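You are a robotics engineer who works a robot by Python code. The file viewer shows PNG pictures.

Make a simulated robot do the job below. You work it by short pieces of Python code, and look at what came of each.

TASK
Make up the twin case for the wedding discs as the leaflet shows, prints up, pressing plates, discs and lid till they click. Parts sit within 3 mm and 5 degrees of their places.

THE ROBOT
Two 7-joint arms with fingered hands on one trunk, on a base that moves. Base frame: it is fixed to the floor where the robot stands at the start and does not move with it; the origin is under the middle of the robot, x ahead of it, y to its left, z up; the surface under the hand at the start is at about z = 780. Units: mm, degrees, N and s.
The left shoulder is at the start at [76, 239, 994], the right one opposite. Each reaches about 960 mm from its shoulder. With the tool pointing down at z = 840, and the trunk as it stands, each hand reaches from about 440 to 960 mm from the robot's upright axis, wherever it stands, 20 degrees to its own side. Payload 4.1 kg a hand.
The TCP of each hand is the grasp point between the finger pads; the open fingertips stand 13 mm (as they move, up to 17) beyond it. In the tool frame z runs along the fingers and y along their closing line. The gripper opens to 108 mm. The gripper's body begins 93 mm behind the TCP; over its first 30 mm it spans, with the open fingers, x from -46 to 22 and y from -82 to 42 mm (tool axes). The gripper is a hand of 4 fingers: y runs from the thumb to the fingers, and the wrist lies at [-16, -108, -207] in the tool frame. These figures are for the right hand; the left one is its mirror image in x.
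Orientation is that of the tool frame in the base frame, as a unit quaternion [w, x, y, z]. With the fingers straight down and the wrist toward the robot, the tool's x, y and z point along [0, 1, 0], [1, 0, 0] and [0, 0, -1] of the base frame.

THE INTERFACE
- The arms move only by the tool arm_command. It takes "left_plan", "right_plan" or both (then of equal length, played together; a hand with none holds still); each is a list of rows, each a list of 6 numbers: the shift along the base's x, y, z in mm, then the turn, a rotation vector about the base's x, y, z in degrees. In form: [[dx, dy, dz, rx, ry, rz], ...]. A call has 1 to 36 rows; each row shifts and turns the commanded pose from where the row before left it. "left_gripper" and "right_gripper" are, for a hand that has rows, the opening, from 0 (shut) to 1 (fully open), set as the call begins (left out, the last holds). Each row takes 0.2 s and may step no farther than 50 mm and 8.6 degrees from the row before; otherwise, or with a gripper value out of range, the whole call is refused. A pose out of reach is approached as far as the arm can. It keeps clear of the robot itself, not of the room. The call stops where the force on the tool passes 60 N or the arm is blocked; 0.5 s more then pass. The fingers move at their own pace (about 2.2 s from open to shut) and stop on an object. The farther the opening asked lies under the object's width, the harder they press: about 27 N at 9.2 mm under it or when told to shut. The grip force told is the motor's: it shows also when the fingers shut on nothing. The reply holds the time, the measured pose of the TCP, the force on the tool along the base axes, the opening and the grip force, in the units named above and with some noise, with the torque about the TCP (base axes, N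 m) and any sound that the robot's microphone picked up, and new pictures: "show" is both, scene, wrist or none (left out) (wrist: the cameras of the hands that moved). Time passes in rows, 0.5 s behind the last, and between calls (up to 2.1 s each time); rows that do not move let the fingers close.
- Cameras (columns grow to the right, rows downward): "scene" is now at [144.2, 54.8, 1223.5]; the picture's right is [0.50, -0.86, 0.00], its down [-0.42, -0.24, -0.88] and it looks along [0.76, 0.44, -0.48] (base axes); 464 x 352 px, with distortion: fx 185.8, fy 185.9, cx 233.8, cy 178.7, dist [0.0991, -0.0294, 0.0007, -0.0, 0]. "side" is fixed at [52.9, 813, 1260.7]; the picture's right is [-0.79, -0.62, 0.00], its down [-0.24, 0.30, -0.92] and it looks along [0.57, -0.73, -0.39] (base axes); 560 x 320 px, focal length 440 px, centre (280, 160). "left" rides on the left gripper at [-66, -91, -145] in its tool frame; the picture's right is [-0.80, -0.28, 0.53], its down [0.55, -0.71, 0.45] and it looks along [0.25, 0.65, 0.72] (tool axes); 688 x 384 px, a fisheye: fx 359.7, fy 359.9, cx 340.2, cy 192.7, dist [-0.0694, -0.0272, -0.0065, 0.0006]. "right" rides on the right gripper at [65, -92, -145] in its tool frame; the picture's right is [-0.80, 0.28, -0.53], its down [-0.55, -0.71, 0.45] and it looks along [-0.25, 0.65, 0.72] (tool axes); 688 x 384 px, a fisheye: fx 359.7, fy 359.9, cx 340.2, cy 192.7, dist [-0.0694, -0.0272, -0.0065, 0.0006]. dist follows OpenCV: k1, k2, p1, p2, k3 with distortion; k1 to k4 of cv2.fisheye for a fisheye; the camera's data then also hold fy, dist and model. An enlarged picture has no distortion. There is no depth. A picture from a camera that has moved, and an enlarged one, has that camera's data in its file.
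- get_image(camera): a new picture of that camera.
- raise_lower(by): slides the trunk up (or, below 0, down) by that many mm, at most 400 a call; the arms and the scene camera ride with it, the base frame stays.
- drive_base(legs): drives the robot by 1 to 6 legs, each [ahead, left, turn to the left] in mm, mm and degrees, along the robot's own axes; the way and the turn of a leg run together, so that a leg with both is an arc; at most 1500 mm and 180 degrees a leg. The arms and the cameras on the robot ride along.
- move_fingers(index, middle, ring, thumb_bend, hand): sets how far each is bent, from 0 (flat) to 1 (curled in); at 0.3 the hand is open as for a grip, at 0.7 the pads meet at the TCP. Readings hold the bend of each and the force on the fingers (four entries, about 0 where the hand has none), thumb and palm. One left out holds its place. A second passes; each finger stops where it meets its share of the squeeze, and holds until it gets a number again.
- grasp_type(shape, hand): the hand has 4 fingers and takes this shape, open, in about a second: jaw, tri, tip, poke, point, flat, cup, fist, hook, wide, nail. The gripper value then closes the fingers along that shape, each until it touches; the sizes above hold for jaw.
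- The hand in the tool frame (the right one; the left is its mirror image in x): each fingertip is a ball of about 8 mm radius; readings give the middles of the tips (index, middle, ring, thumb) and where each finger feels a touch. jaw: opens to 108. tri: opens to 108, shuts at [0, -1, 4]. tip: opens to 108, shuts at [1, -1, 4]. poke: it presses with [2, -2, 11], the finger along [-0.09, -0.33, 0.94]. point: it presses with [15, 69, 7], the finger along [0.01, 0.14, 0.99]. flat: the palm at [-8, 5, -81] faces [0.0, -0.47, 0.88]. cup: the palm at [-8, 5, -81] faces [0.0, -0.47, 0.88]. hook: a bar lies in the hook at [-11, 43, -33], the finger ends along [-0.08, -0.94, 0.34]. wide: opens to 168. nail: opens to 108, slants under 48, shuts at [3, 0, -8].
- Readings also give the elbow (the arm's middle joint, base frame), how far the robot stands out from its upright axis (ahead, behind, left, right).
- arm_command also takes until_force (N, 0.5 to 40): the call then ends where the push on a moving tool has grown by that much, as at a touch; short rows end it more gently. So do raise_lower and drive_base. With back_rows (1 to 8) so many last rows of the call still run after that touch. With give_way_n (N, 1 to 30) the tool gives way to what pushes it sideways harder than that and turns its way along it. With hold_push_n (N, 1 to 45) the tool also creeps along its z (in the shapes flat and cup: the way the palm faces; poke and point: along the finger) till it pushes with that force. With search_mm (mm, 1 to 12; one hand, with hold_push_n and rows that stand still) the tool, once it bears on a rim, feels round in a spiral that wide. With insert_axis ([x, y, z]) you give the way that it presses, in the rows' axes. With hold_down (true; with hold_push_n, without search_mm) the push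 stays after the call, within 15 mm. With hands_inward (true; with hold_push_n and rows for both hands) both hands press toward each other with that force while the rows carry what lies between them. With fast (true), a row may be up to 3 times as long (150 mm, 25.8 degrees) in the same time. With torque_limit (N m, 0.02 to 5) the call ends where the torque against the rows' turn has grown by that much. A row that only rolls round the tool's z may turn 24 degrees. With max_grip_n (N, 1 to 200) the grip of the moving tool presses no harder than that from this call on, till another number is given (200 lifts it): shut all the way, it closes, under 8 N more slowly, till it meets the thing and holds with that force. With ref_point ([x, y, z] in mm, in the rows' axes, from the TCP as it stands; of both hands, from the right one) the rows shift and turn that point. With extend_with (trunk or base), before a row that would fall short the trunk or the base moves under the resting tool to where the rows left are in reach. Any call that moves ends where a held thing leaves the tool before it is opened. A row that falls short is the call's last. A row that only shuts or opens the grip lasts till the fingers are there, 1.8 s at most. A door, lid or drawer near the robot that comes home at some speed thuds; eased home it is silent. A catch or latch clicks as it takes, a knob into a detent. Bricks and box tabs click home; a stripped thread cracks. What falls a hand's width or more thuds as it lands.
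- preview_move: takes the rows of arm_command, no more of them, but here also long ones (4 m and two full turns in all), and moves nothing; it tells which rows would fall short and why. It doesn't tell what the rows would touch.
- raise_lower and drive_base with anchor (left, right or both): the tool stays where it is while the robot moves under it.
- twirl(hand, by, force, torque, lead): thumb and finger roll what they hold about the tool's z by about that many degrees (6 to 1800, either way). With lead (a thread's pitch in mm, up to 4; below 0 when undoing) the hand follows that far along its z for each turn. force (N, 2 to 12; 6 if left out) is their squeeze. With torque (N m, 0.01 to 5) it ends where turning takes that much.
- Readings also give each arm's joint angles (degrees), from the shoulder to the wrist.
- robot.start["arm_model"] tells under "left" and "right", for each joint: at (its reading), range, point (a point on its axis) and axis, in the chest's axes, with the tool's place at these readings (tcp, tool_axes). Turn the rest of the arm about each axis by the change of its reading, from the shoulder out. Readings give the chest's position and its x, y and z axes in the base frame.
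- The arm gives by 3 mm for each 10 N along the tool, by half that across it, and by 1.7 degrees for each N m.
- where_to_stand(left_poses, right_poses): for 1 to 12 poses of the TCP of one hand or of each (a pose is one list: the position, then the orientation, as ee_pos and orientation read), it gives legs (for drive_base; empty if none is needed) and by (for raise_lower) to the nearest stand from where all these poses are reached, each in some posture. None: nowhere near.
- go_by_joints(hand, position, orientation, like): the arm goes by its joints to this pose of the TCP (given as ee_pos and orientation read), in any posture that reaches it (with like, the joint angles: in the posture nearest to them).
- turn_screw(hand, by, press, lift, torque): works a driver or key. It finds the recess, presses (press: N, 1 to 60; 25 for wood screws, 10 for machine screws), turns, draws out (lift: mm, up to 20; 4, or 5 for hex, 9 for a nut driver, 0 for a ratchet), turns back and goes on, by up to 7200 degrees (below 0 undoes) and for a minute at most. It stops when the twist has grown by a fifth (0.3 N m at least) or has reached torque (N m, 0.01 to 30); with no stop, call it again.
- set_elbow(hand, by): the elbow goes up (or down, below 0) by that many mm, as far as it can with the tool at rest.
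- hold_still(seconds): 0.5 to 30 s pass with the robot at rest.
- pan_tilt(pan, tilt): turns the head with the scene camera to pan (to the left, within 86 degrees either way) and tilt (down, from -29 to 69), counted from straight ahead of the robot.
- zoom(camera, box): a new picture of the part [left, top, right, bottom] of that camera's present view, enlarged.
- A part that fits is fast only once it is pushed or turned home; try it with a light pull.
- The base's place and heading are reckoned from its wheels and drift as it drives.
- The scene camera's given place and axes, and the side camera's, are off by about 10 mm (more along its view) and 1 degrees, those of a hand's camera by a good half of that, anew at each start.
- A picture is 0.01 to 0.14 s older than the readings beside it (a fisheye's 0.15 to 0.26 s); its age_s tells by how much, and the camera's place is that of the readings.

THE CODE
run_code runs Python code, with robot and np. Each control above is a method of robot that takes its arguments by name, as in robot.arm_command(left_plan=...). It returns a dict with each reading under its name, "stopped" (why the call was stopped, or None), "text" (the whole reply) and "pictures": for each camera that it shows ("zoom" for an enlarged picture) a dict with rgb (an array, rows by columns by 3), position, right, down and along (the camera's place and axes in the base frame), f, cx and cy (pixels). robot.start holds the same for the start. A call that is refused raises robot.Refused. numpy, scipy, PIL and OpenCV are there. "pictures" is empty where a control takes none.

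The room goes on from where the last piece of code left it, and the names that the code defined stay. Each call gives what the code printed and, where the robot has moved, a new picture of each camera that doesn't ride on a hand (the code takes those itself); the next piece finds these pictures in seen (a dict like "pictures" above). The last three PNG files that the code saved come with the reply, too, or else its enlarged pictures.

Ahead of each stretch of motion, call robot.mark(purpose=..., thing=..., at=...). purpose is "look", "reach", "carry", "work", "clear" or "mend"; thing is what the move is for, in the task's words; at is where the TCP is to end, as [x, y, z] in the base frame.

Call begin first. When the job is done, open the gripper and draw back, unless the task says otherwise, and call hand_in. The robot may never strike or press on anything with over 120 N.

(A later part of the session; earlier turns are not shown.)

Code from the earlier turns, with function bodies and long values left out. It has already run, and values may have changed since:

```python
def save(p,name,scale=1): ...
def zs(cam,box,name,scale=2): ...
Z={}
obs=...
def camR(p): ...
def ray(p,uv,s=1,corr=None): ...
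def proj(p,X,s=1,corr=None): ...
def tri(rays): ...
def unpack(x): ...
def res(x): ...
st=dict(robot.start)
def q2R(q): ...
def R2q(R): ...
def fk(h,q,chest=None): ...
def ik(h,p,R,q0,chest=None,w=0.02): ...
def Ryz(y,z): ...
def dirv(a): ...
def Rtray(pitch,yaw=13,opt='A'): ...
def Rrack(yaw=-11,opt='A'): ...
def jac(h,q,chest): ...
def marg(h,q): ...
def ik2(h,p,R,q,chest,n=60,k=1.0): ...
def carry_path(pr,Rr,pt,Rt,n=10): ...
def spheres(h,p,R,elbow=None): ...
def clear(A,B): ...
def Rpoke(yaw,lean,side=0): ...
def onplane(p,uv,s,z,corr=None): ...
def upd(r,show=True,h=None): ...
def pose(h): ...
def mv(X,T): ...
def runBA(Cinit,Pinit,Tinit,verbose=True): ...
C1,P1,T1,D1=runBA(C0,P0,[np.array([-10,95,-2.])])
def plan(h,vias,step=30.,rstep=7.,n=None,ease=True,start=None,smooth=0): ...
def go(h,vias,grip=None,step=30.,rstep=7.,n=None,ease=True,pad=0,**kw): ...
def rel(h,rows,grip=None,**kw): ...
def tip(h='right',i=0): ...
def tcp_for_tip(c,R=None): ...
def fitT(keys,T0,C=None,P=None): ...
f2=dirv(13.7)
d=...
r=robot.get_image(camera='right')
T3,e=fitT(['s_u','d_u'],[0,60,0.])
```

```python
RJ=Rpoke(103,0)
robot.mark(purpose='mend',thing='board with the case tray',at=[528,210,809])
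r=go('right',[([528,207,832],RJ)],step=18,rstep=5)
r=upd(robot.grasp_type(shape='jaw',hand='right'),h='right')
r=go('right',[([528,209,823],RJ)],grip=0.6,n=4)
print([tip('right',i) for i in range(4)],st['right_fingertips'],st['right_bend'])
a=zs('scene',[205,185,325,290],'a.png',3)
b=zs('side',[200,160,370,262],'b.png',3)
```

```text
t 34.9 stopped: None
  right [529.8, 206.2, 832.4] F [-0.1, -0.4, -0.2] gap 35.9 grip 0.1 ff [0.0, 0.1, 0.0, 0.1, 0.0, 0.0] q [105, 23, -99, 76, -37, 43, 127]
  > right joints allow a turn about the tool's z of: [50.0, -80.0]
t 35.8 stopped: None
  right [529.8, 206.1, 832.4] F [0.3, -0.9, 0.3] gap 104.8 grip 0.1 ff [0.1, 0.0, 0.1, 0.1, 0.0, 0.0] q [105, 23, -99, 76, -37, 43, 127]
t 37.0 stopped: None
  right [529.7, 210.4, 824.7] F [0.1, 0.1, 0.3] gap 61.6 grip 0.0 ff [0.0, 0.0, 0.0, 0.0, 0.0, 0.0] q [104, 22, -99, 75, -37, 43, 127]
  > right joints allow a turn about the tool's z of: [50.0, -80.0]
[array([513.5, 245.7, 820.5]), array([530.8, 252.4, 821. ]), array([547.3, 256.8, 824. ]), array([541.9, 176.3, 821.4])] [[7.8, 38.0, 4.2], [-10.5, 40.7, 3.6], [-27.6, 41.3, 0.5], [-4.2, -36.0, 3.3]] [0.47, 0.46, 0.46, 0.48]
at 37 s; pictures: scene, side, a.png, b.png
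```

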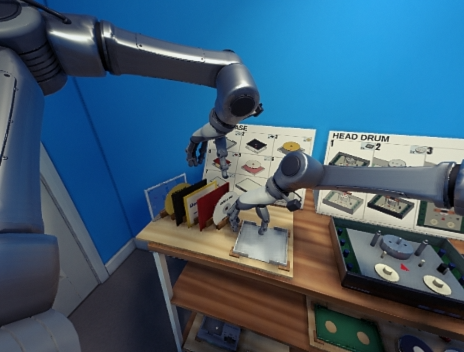

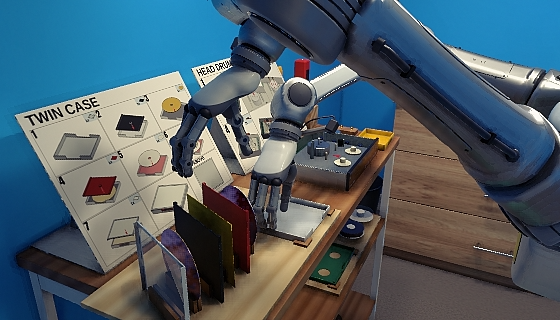

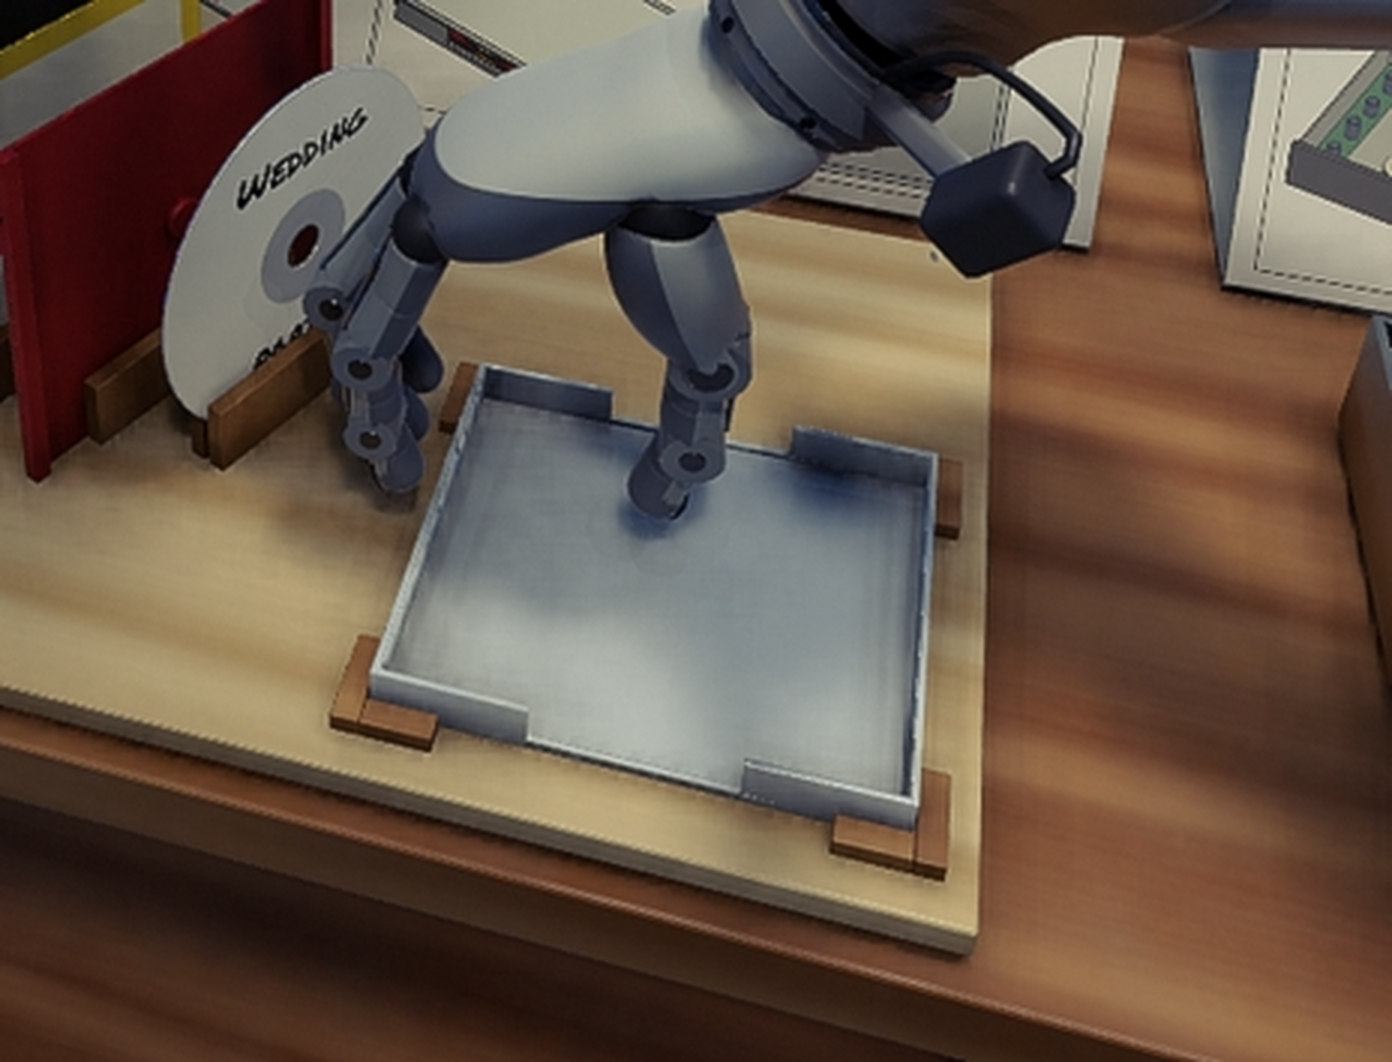

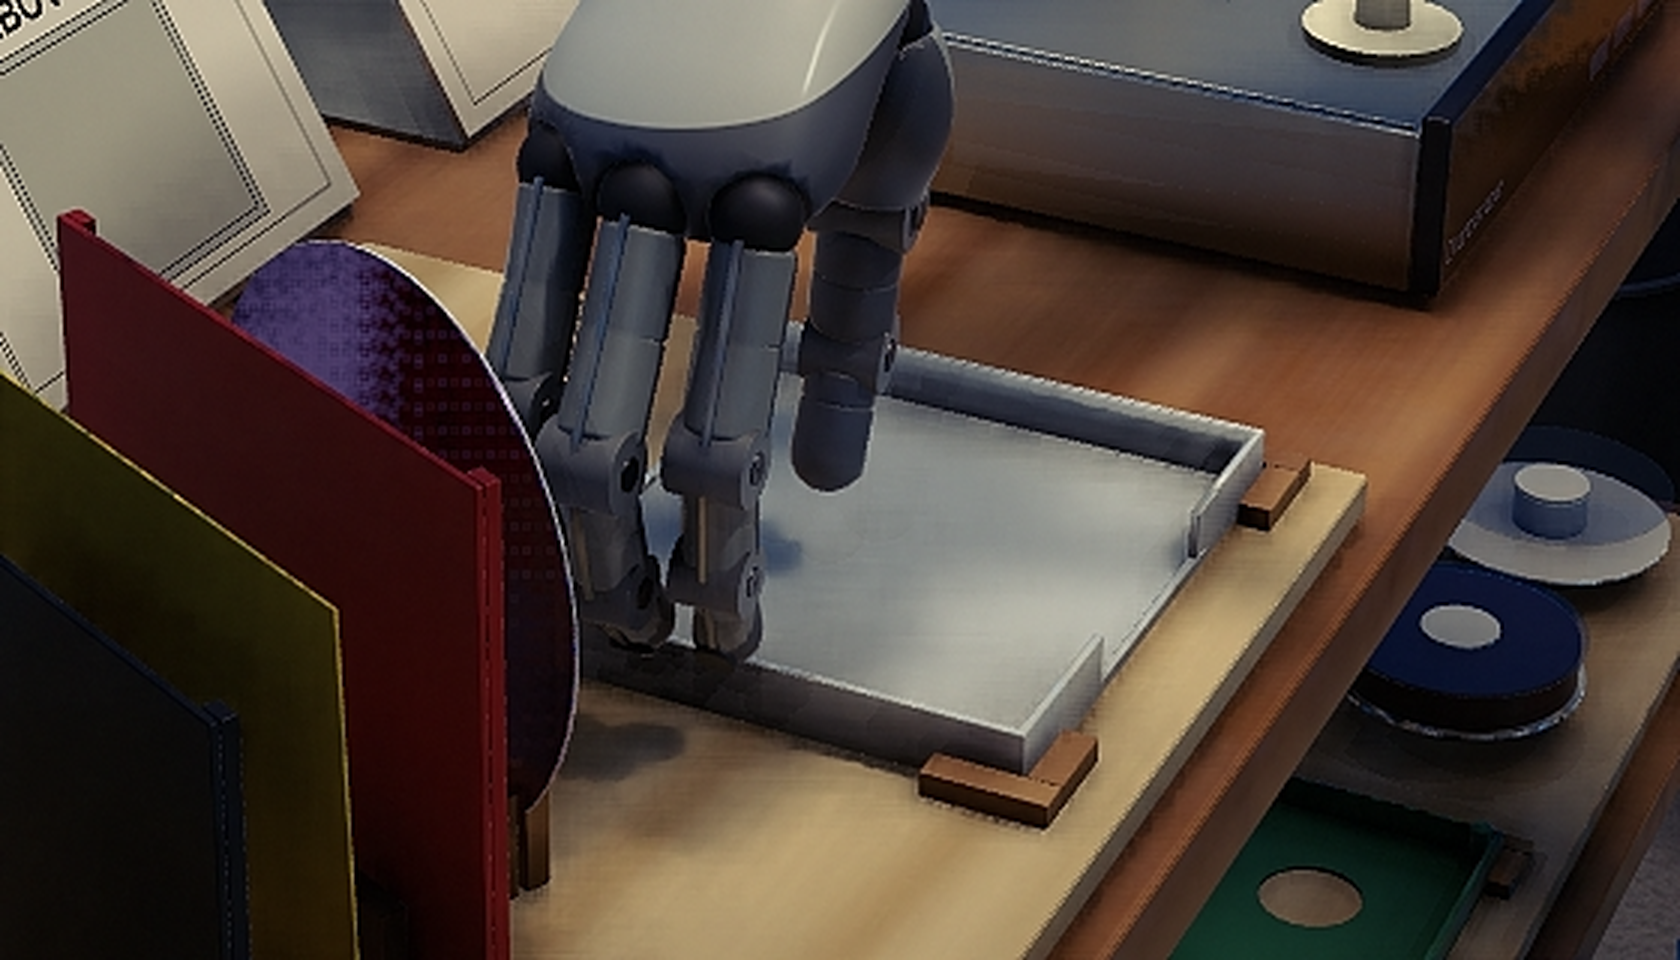

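```python
p,_=pose('right'); RJ2=Rpoke(103,-2.5)
r=go('right',[(p+[-1,1.2,-18.3],RJ2)],n=4,until_force=5)
print([tip('right',i) for i in range(4)])
d=np.array([13.5,-69.6,0]); d/=np.linalg.norm(d)
if r['stopped'] is None:
    robot.mark(purpose='mend',thing='board with the case tray',at=(pose('right')[0]+d*85).round(1).tolist())
    r=rel('right',[d*5+[0,0,-0.3]]*4+[d*5]*9,until_force=40)
    print([tip('right',i) for i in range(4)],st['right_fingertips'])
Z['s_v']=zs('scene',[215,185,335,295],'a.png',3)
Z['d_v']=zs('side',[200,160,370,262],'b.png',3)
```

```text
t 38.5 stopped: None
  right [528.1, 211.2, 807.7] F [-0.3, -0.3, 0.3] gap 64.6 grip 0.0 ff [0.1, 0.0, 0.1, 0.1, 0.1, 0.0] q [105, 20, -101, 74, -38, 42, 128]
  > right joints allow a turn about the tool's z of: [50.0, -80.0]
[array([510.7, 248.3, 802.3]), array([528.5, 253. , 801.9]), array([545.7, 257.6, 805.4]), array([540.9, 173.4, 806. ])]
t 40.8 stopped: stopped in row 9 (right hand): the force on the tool changed by as much as was asked; the commanded pose now lies on the row's line, as far along as the tool got
  right [529.7, 200.9, 811.0] F [-1.4, 35.9, 2.2] gap 67.0 grip 0.0 ff [13.0, 12.2, 10.7, 0.1, 0.0, 0.0] q [103, 23, -100, 77, -38, 42, 126]
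  > right joints allow a turn about the tool's z of: [50.0, -90.0]
  > stopped in row 9 (right hand): the force on the tool changed by as much as was asked; the commanded pose now lies on the row's line, as far along as the tool got
[array([511.5, 239.9, 805.8]), array([528.8, 244. , 806.2]), array([547. , 247.5, 810.1]), array([542.8, 163.3, 808.1])] [[8.7, 42.2, 4.6], [-9.1, 42.2, 4.3], [-27.6, 41.3, 0.5], [-4.0, -39.6, 3.4]]
at 41 s; pictures: scene, side, a.png, b.png
```

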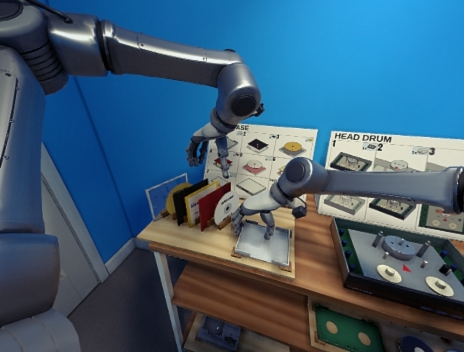

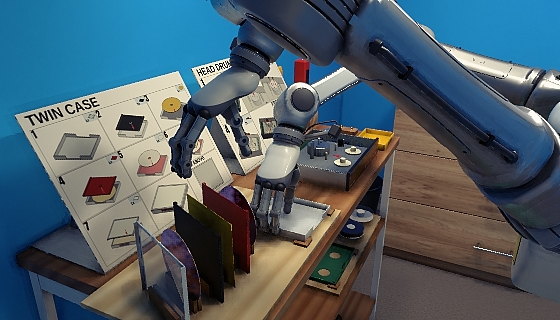

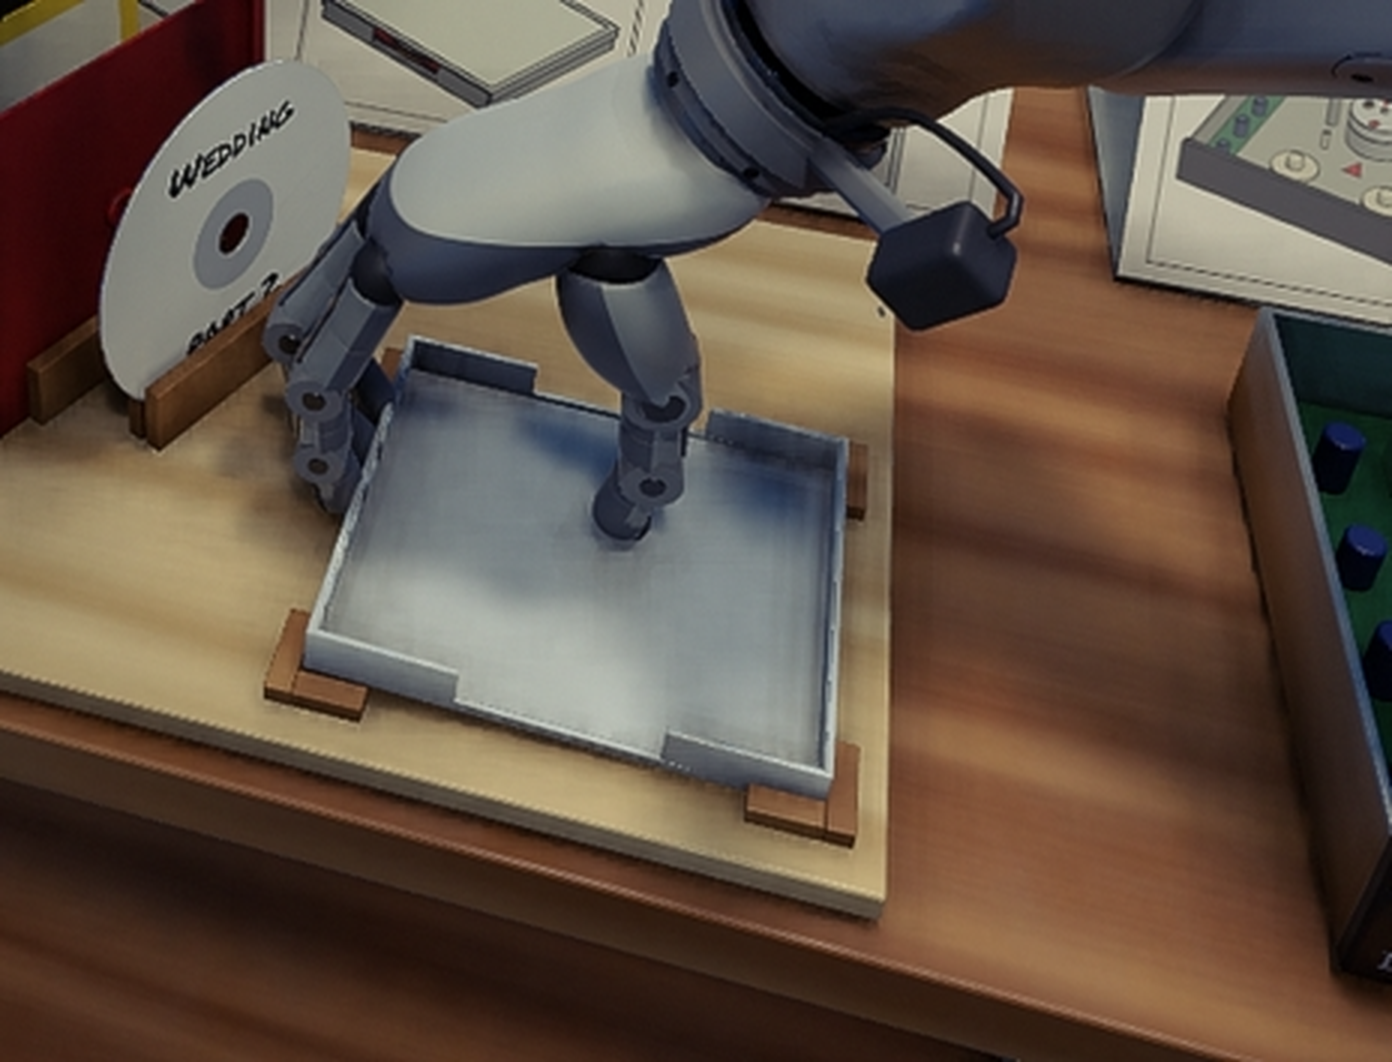

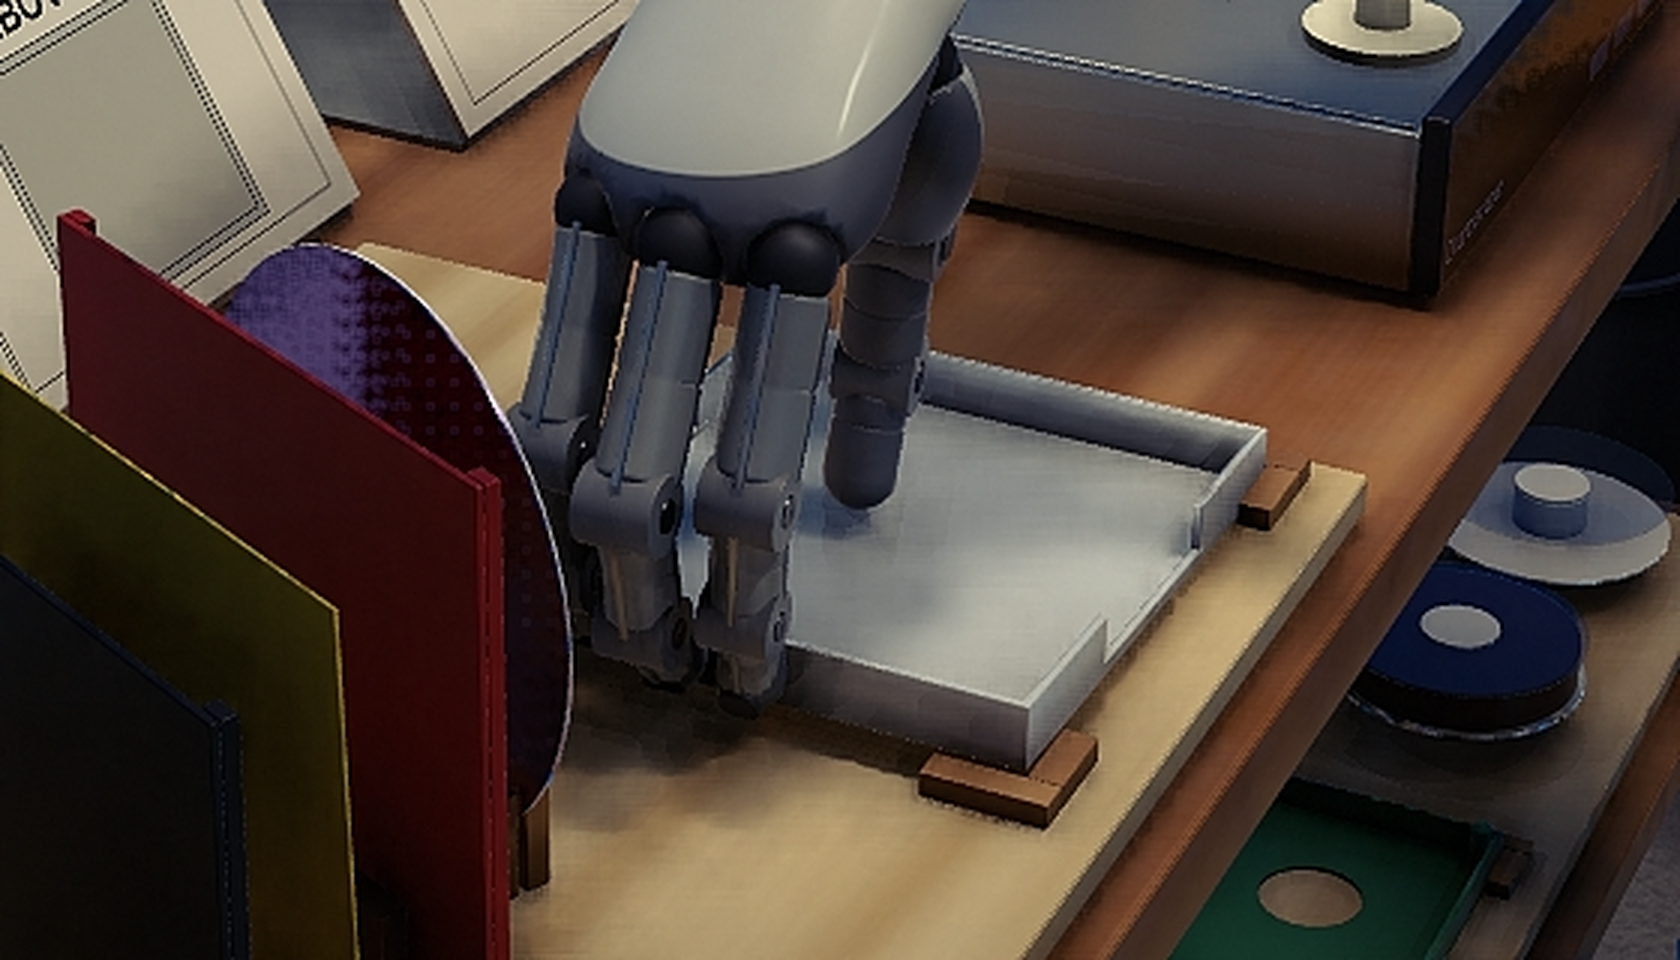

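```python
robot.mark(purpose='mend',thing='case tray',at=[528,211,808])
r=rel('right',[-d*4,-d*5,-d*5,-d*3])
print([tip('right',i) for i in range(4)])
Z['s_w']=zs('scene',[125,165,235,275],'a.png',3)
Z['d_w']=zs('side',[20,200,260,320],'b.png',3)
Z['l_w']=zs('left',[290,125,580,384],'c.png',2)
eN,eF=mv(P1['bNL'],T3),mv(P1['bFL'],T3); print(eN,eF)
ql=np.array(st['left_joint angles']); ch=np.array(st['chest position'])
for pitch in (45,35,25,15):
  for yaw in (-77,-60,-45):
    qq=ql.copy(); g=eN+(eF-eN)*0.6; g[2]=786
    _,poses=plan('left',[([540,560,990],Rtray(55,(yaw-101)/2)),(g+[-8,35,15],Rtray(pitch,yaw)),(g,Rtray(pitch,yaw))]); mm=[]
    for p,R in poses:
        qq,e,pts=ik2('left',p,R,qq,ch,n=12); mm.append(marg('left',qq) if e<1 else -e)
    print(pitch,yaw,round(min(mm)),qq.round(),pts[3].round(),pts[5].round())
```

```text
t 42.1 stopped: None
  right [526.2, 209.3, 809.9] F [-1.5, 13.7, -0.7] gap 56.3 grip 0.0 ff [6.5, 5.4, 1.9, 0.0, 0.0, 0.0] q [104, 21, -100, 76, -38, 42, 127]
  > right joints allow a turn about the tool's z of: [50.0, -80.0]
[array([510.9, 239.2, 805.1]), array([528.5, 242.1, 806.3]), array([545.1, 247.5, 809.8]), array([539.2, 171.6, 807.4])]
[369.  508.8 791.4] [630.7 568.9 791.5]
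45 -77 16 [ 78.  99. -99.  81. -62.  70. -88.] [ 174.  601. 1099.] [ 495.  609. 1009.]
45 -60 16 [ 78. 102. -99.  86. -63.  67. -68.] [ 158.  603. 1103.] [ 477.  597. 1009.]
45 -45 16 [ 79. 103. -99.  90. -66.  65. -50.] [ 148.  604. 1107.] [ 465.  583. 1009.]
35 -77 16 [ 72.  99. -98.  77. -48.  69. -98.] [ 170.  604. 1090.] [486. 646. 993.]
35 -60 16 [ 72. 104. -99.  85. -50.  61. -79.] [ 143.  606. 1100.] [458. 630. 993.]
35 -45 16 [ 73. 107. -99.  91. -54.  55. -60.] [ 125.  606. 1106.] [439. 610. 993.]
25 -77 16 [  67.   99.  -98.   74.  -35.   69. -108.] [ 170.  606. 1079.] [478. 680. 971.]
25 -60 16 [ 66. 105. -99.  84. -35.  57. -92.] [ 134.  608. 1095.] [441. 660. 971.]
25 -45 16 [  67.  109. -100.   92.  -38.   46.  -75.] [ 110.  608. 1106.] [414. 634. 971.]
15 -77 16 [  61.   97.  -98.   70.  -22.   72. -117.] [ 175.  608. 1064.] [472. 709. 944.]
15 -60 16 [  60.  104.  -99.   84.  -19.   55. -105.] [ 132.  610. 1088.] [426. 686. 944.]
15 -45 16 [  61.  109. -101.   95.  -18.   40.  -94.] [ 101.  608. 1105.] [393. 655. 944.]
at 43 s; pictures: scene, side, a.png, b.png, c.png
```

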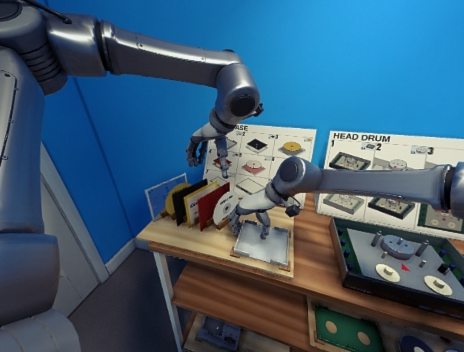

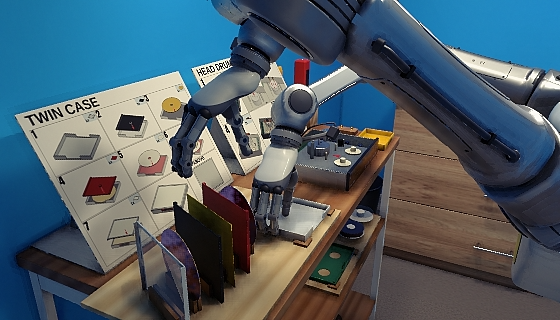

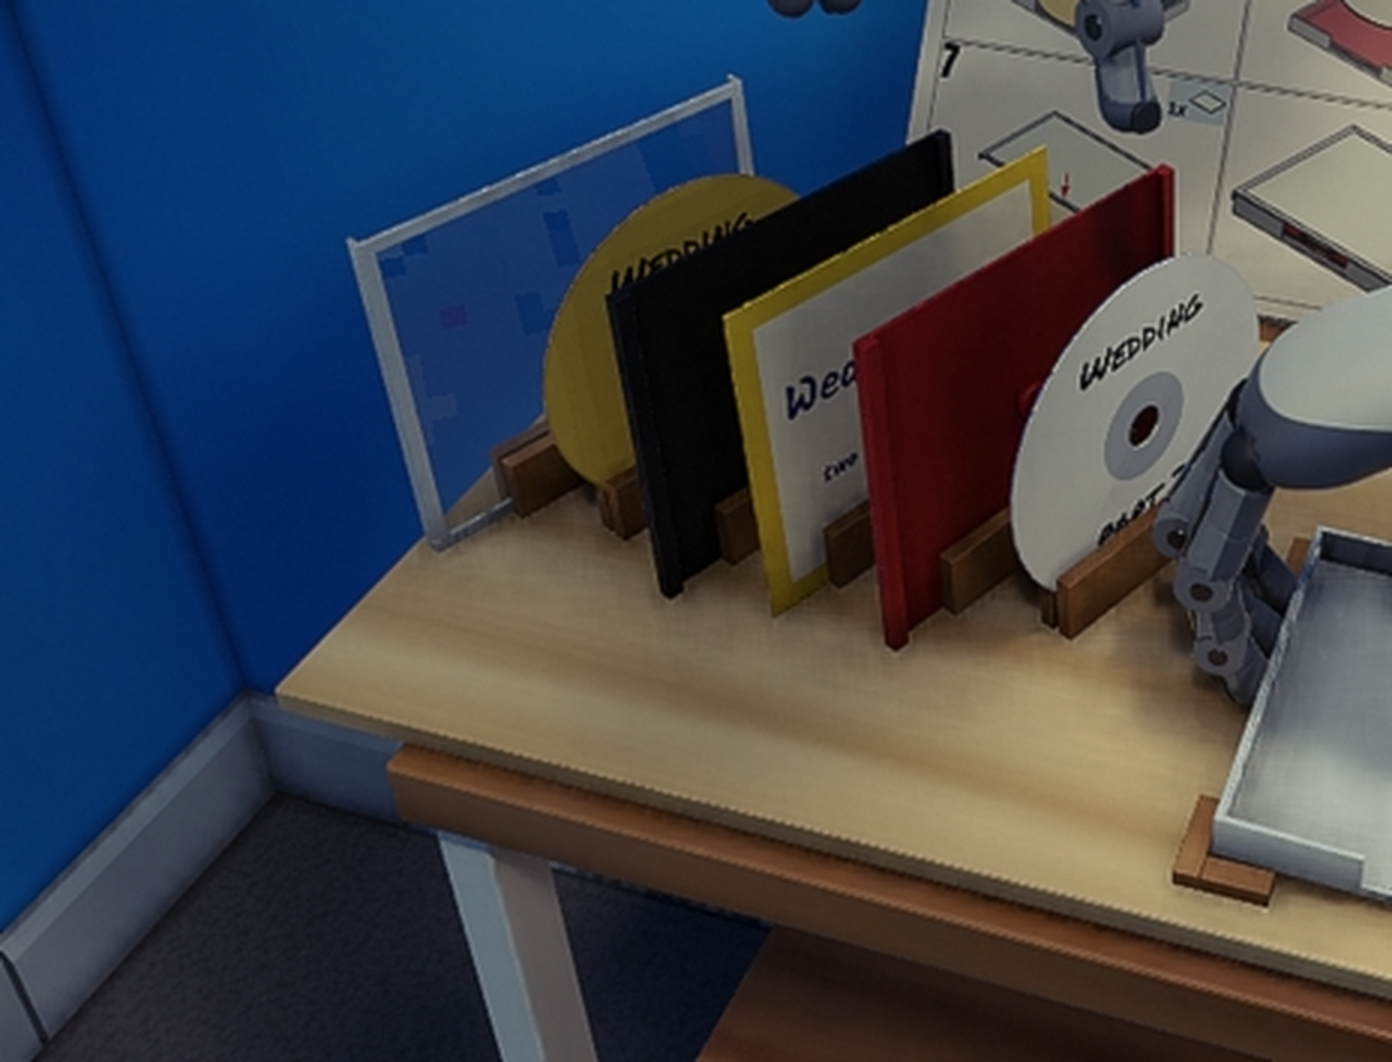

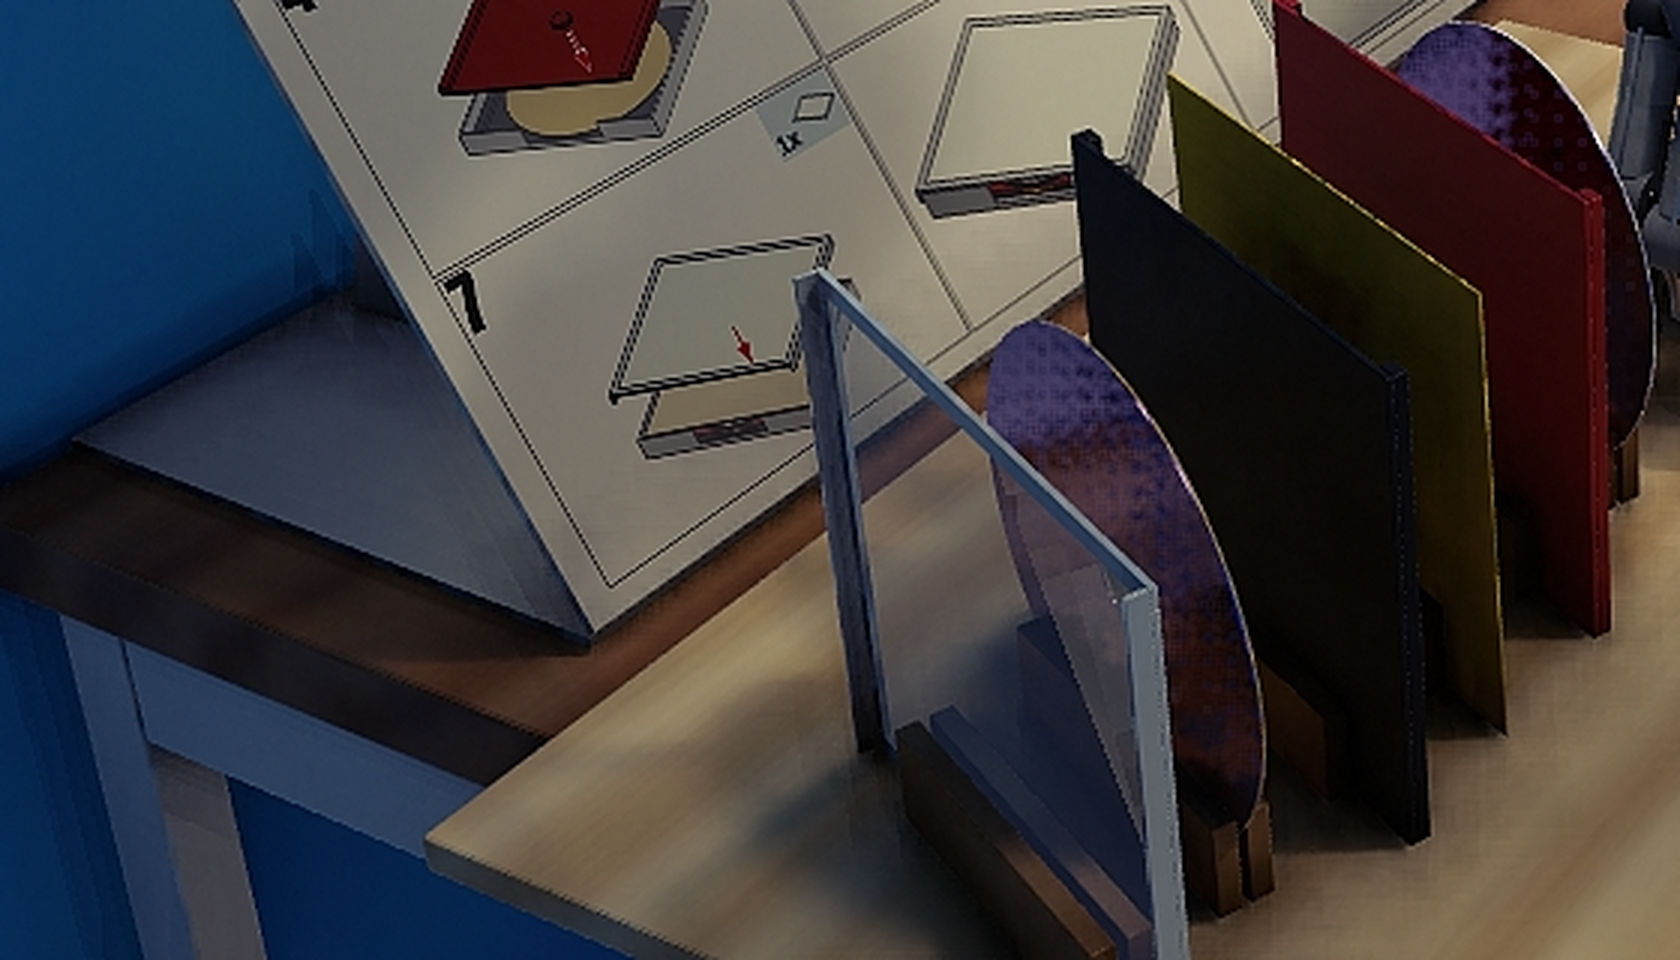

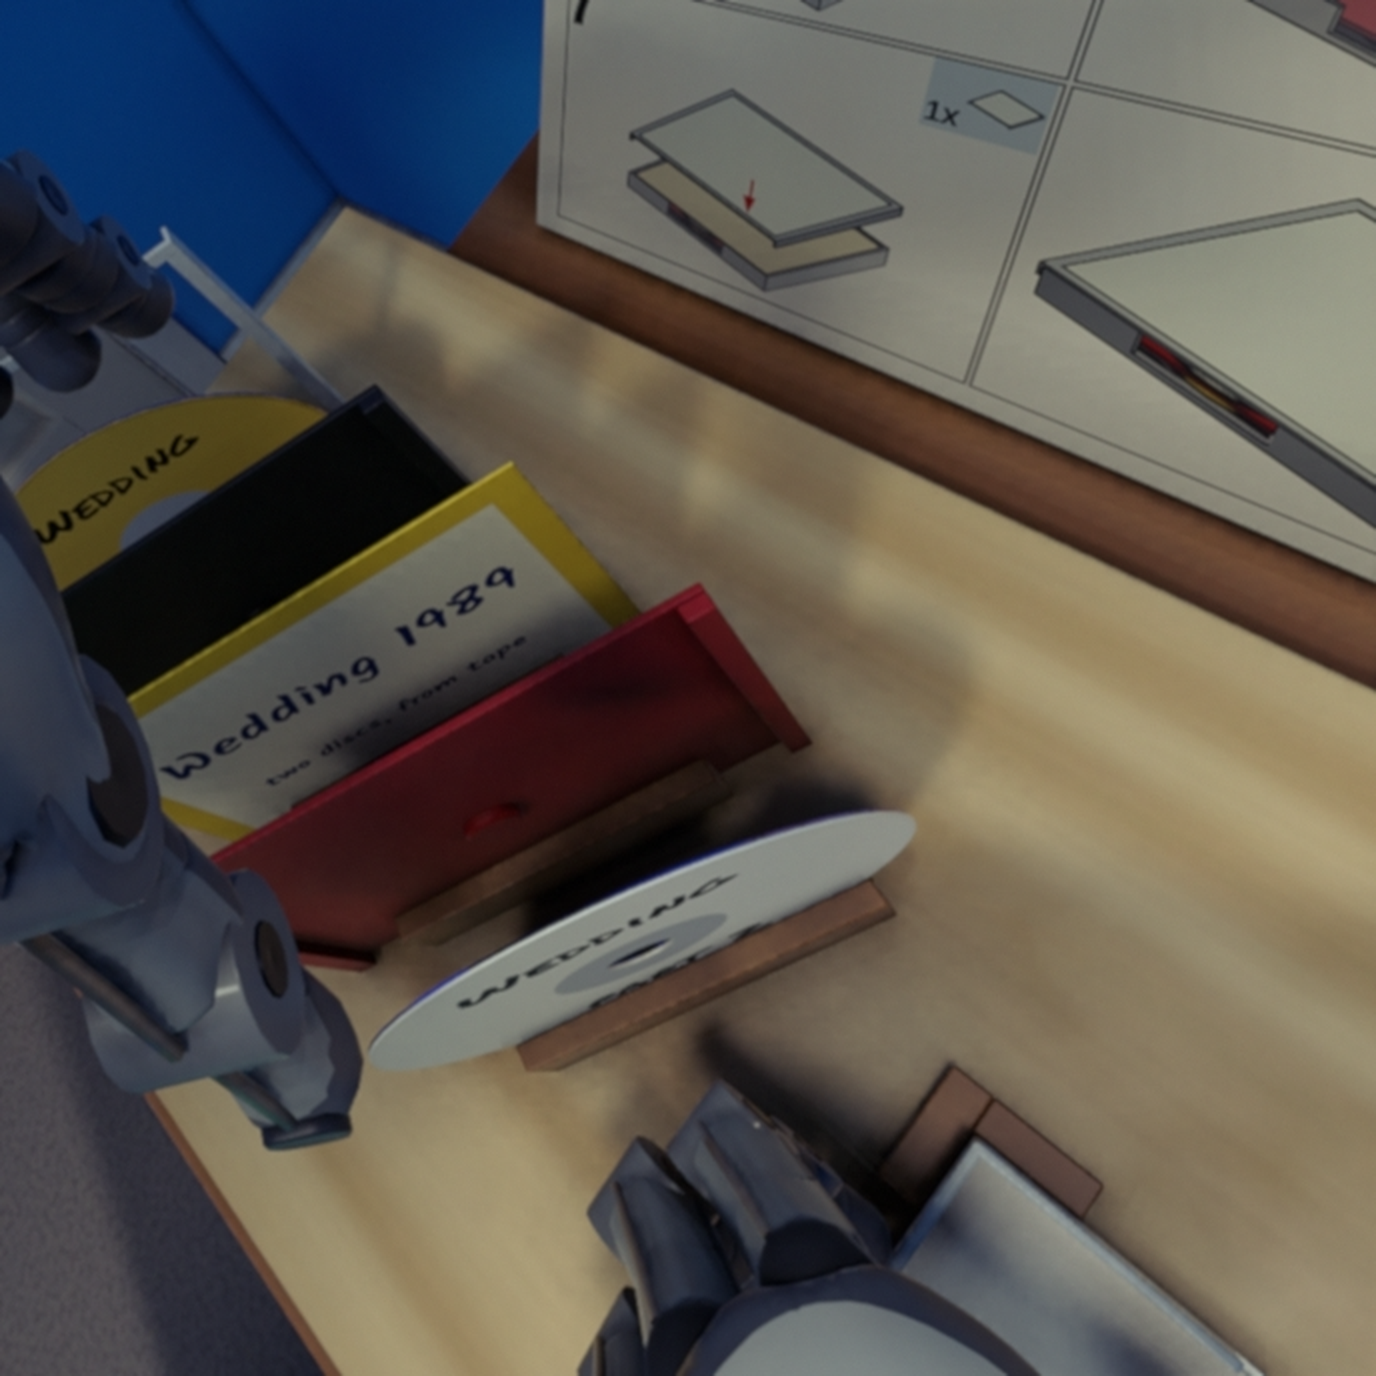

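```python
f0=dirv(12.9); r0=dirv(12.9-90)
for nm,k,uv,s,z in [('tabNL','s_w',(388,765),3,783),('tabL1','d_w',(0,485),3,783),('tabL2','d_w',(548,742),3,783),('bNL','s_w',(277,690),3,791.4),('bFL','d_w',(426,836),3,791.4),('bFLbot','d_w',(426,868),3,783.4),('floor','s_w',(272,793),3,0),('floor2','s_w',(55,1040),3,0),('lidNB','s_w',(440,551),3,791.4),('railF','d_w',(897,735),3,815)]:
    X=onplane(Z[k],uv,s,z,C1[k[0]]); print(nm,X,'depth',round((X-eN)@f0,1),'inboard',round((X-eN)@r0,1))
print(tri([ray(Z['l_w'],(346,205),2,C1['l']),ray(Z['d_w'],(426,836),3,C1['d'])]),eF)
for n in ('lNT','lFT','lNTt','lFTt'): X=mv(P1[n],T3); print(n,round((X-eN)@f0,1),round((X-eN)@r0,1))
```

```text
tabNL [369.9 461.1 783. ] depth -9.8 inboard 46.8
tabL1 [854.9 564.1 783. ] depth 486.0 inboard 54.6
tabL2 [648.7 529.8 783. ] depth 277.3 inboard 42.0
bNL [368.9 507.8 791.4] depth -0.3 inboard 1.0
bFL [630.  568.6 791.4] depth 267.7 inboard -0.0
bFLbot [630.1 570.  783.4] depth 268.1 inboard -1.3
floor [ 699.4 1232.4    0. ] depth 483.6 inboard -631.6
floor2 [ 477.2 1175.     0. ] depth 254.2 inboard -625.2
lidNB [437.9 514.3 791.4] depth 68.4 inboard 10.0
railF [552.  499.1 815. ] depth 176.2 inboard 50.3
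[632.3 568.4 790.5] [630.7 568.9 791.5]
lNT 68.0 10.8
lFT 200.4 69.0
lNTt 69.9 5.0
lFTt 202.6 63.4
at 43 s; pictures: none, as the robot has not moved
```

```python
def go2(lrows=None,rrows=None,lg=None,rg=None,**kw):
    lrows=[list(map(float,x))+[0.]*(6-len(x)) for x in lrows]; rrows=[list(map(float,x))+[0.]*(6-len(x)) for x in rrows]
    n=max(len(lrows),len(rrows)); lrows+=[[0.]*6]*(n-len(lrows)); rrows+=[[0.]*6]*(n-len(rrows))
    a=dict(left_plan=lrows,right_plan=rrows)
    if lg is not None: a['left_gripper']=lg
    if rg is not None: a['right_gripper']=rg
    return upd(robot.arm_command(**a,**kw))
RB=Rtray(20,-77.1)
g=eN+160*f0+10*r0; g[2]=786.5
vias=[([538,500,990],Rtray(72,-92)),([516,600,905],Rtray(38,-81)),(g-32*r0+[0,0,4],RB)]
rows,poses=plan('left',vias,step=36,rstep=7)
lidpts=np.array([mv(P1['lNT'],T3)*(1-a)+mv(P1['lFT'],T3)*a-[0,0,b] for a in np.linspace(0,1,8) for b in np.linspace(0,120,7)]); lidS=np.c_[lidpts,np.full(len(lidpts),6.)]
print(len(rows),[round(clear(np.vstack([spheres('left',p,R),np.append(p+R@[4,-45,3],9)]),lidS)) for p,R in poses])
print(robot.preview_move(left_plan=rows)['text'])
```

```text
14 [116, 102, 80, 65, 62, 67, 69, 62, 59, 59, 58, 56, 51, 42, 35]
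every row is in reach
left fingertips at the last pose, as now bent (base frame): [[525.0, 585.0, 733.0], [508.0, 581.0, 732.0], [489.0, 581.0, 732.0], [519.0, 543.0, 848.0]]
at 43 s; pictures: scene, side
```

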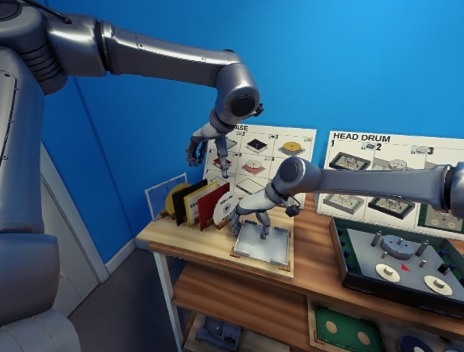

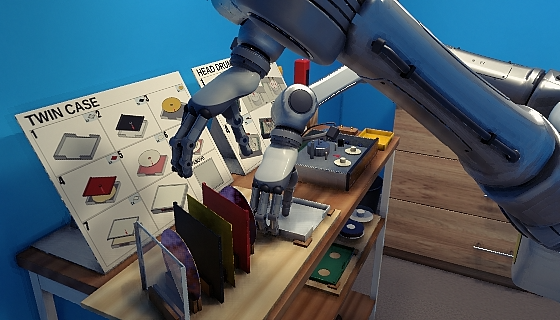

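```python
robot.mark(purpose='mend',thing='board with the case tray',at=g.round(1).tolist())
r=go2(rows,[-d*2.5+[0,0,-1.5]]*2+[-d*2+[0,0,-0.5]]*2,lg=0.33)
print([tip('right',i) for i in range(4)]); print([tip('left',i) for i in range(4)],st['left_fingertips'])
Z['l_x']=zs('left',[230,90,560,384],'a.png',2)
a=zs('scene',[105,165,215,275],'b.png',3)
b=zs('side',[20,180,260,320],'c.png',3)
```

```text
t 46.7 stopped: None
  left [519.6, 568.3, 792.3] F [-0.2, 0.2, 0.1] gap 36.6 grip 0.0 ff [0.0, 0.0, 0.0, 0.0, 0.0, 0.2] q [81, 98, -120, 69, -22, 72, -119]
  right [526.5, 215.6, 803.9] F [0.2, -0.3, 2.5] gap 64.9 grip 0.1 ff [2.5, 0.0, 0.1, 0.0, 0.0, 0.0] q [104, 20, -101, 75, -38, 42, 127]
  > left joints allow a turn about the tool's z of: [40.0, -50.0]
  > right joints allow a turn about the tool's z of: [50.0, -80.0]
[array([508.6, 253.1, 798.4]), array([526.5, 257.3, 798.3]), array([543.1, 260.9, 802.9]), array([539.5, 177.9, 801.6])]
[array([527.8, 575.8, 766.8]), array([508. , 569.7, 767.8]), array([490.7, 571. , 767.6]), array([520.1, 556.6, 815.1])] [[-9.8, 25.8, 3.5], [10.9, 24.4, 4.7], [27.5, 26.4, 0.0], [2.2, -25.4, 3.0]]
at 47 s; pictures: scene, side, a.png, b.png, c.png
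```

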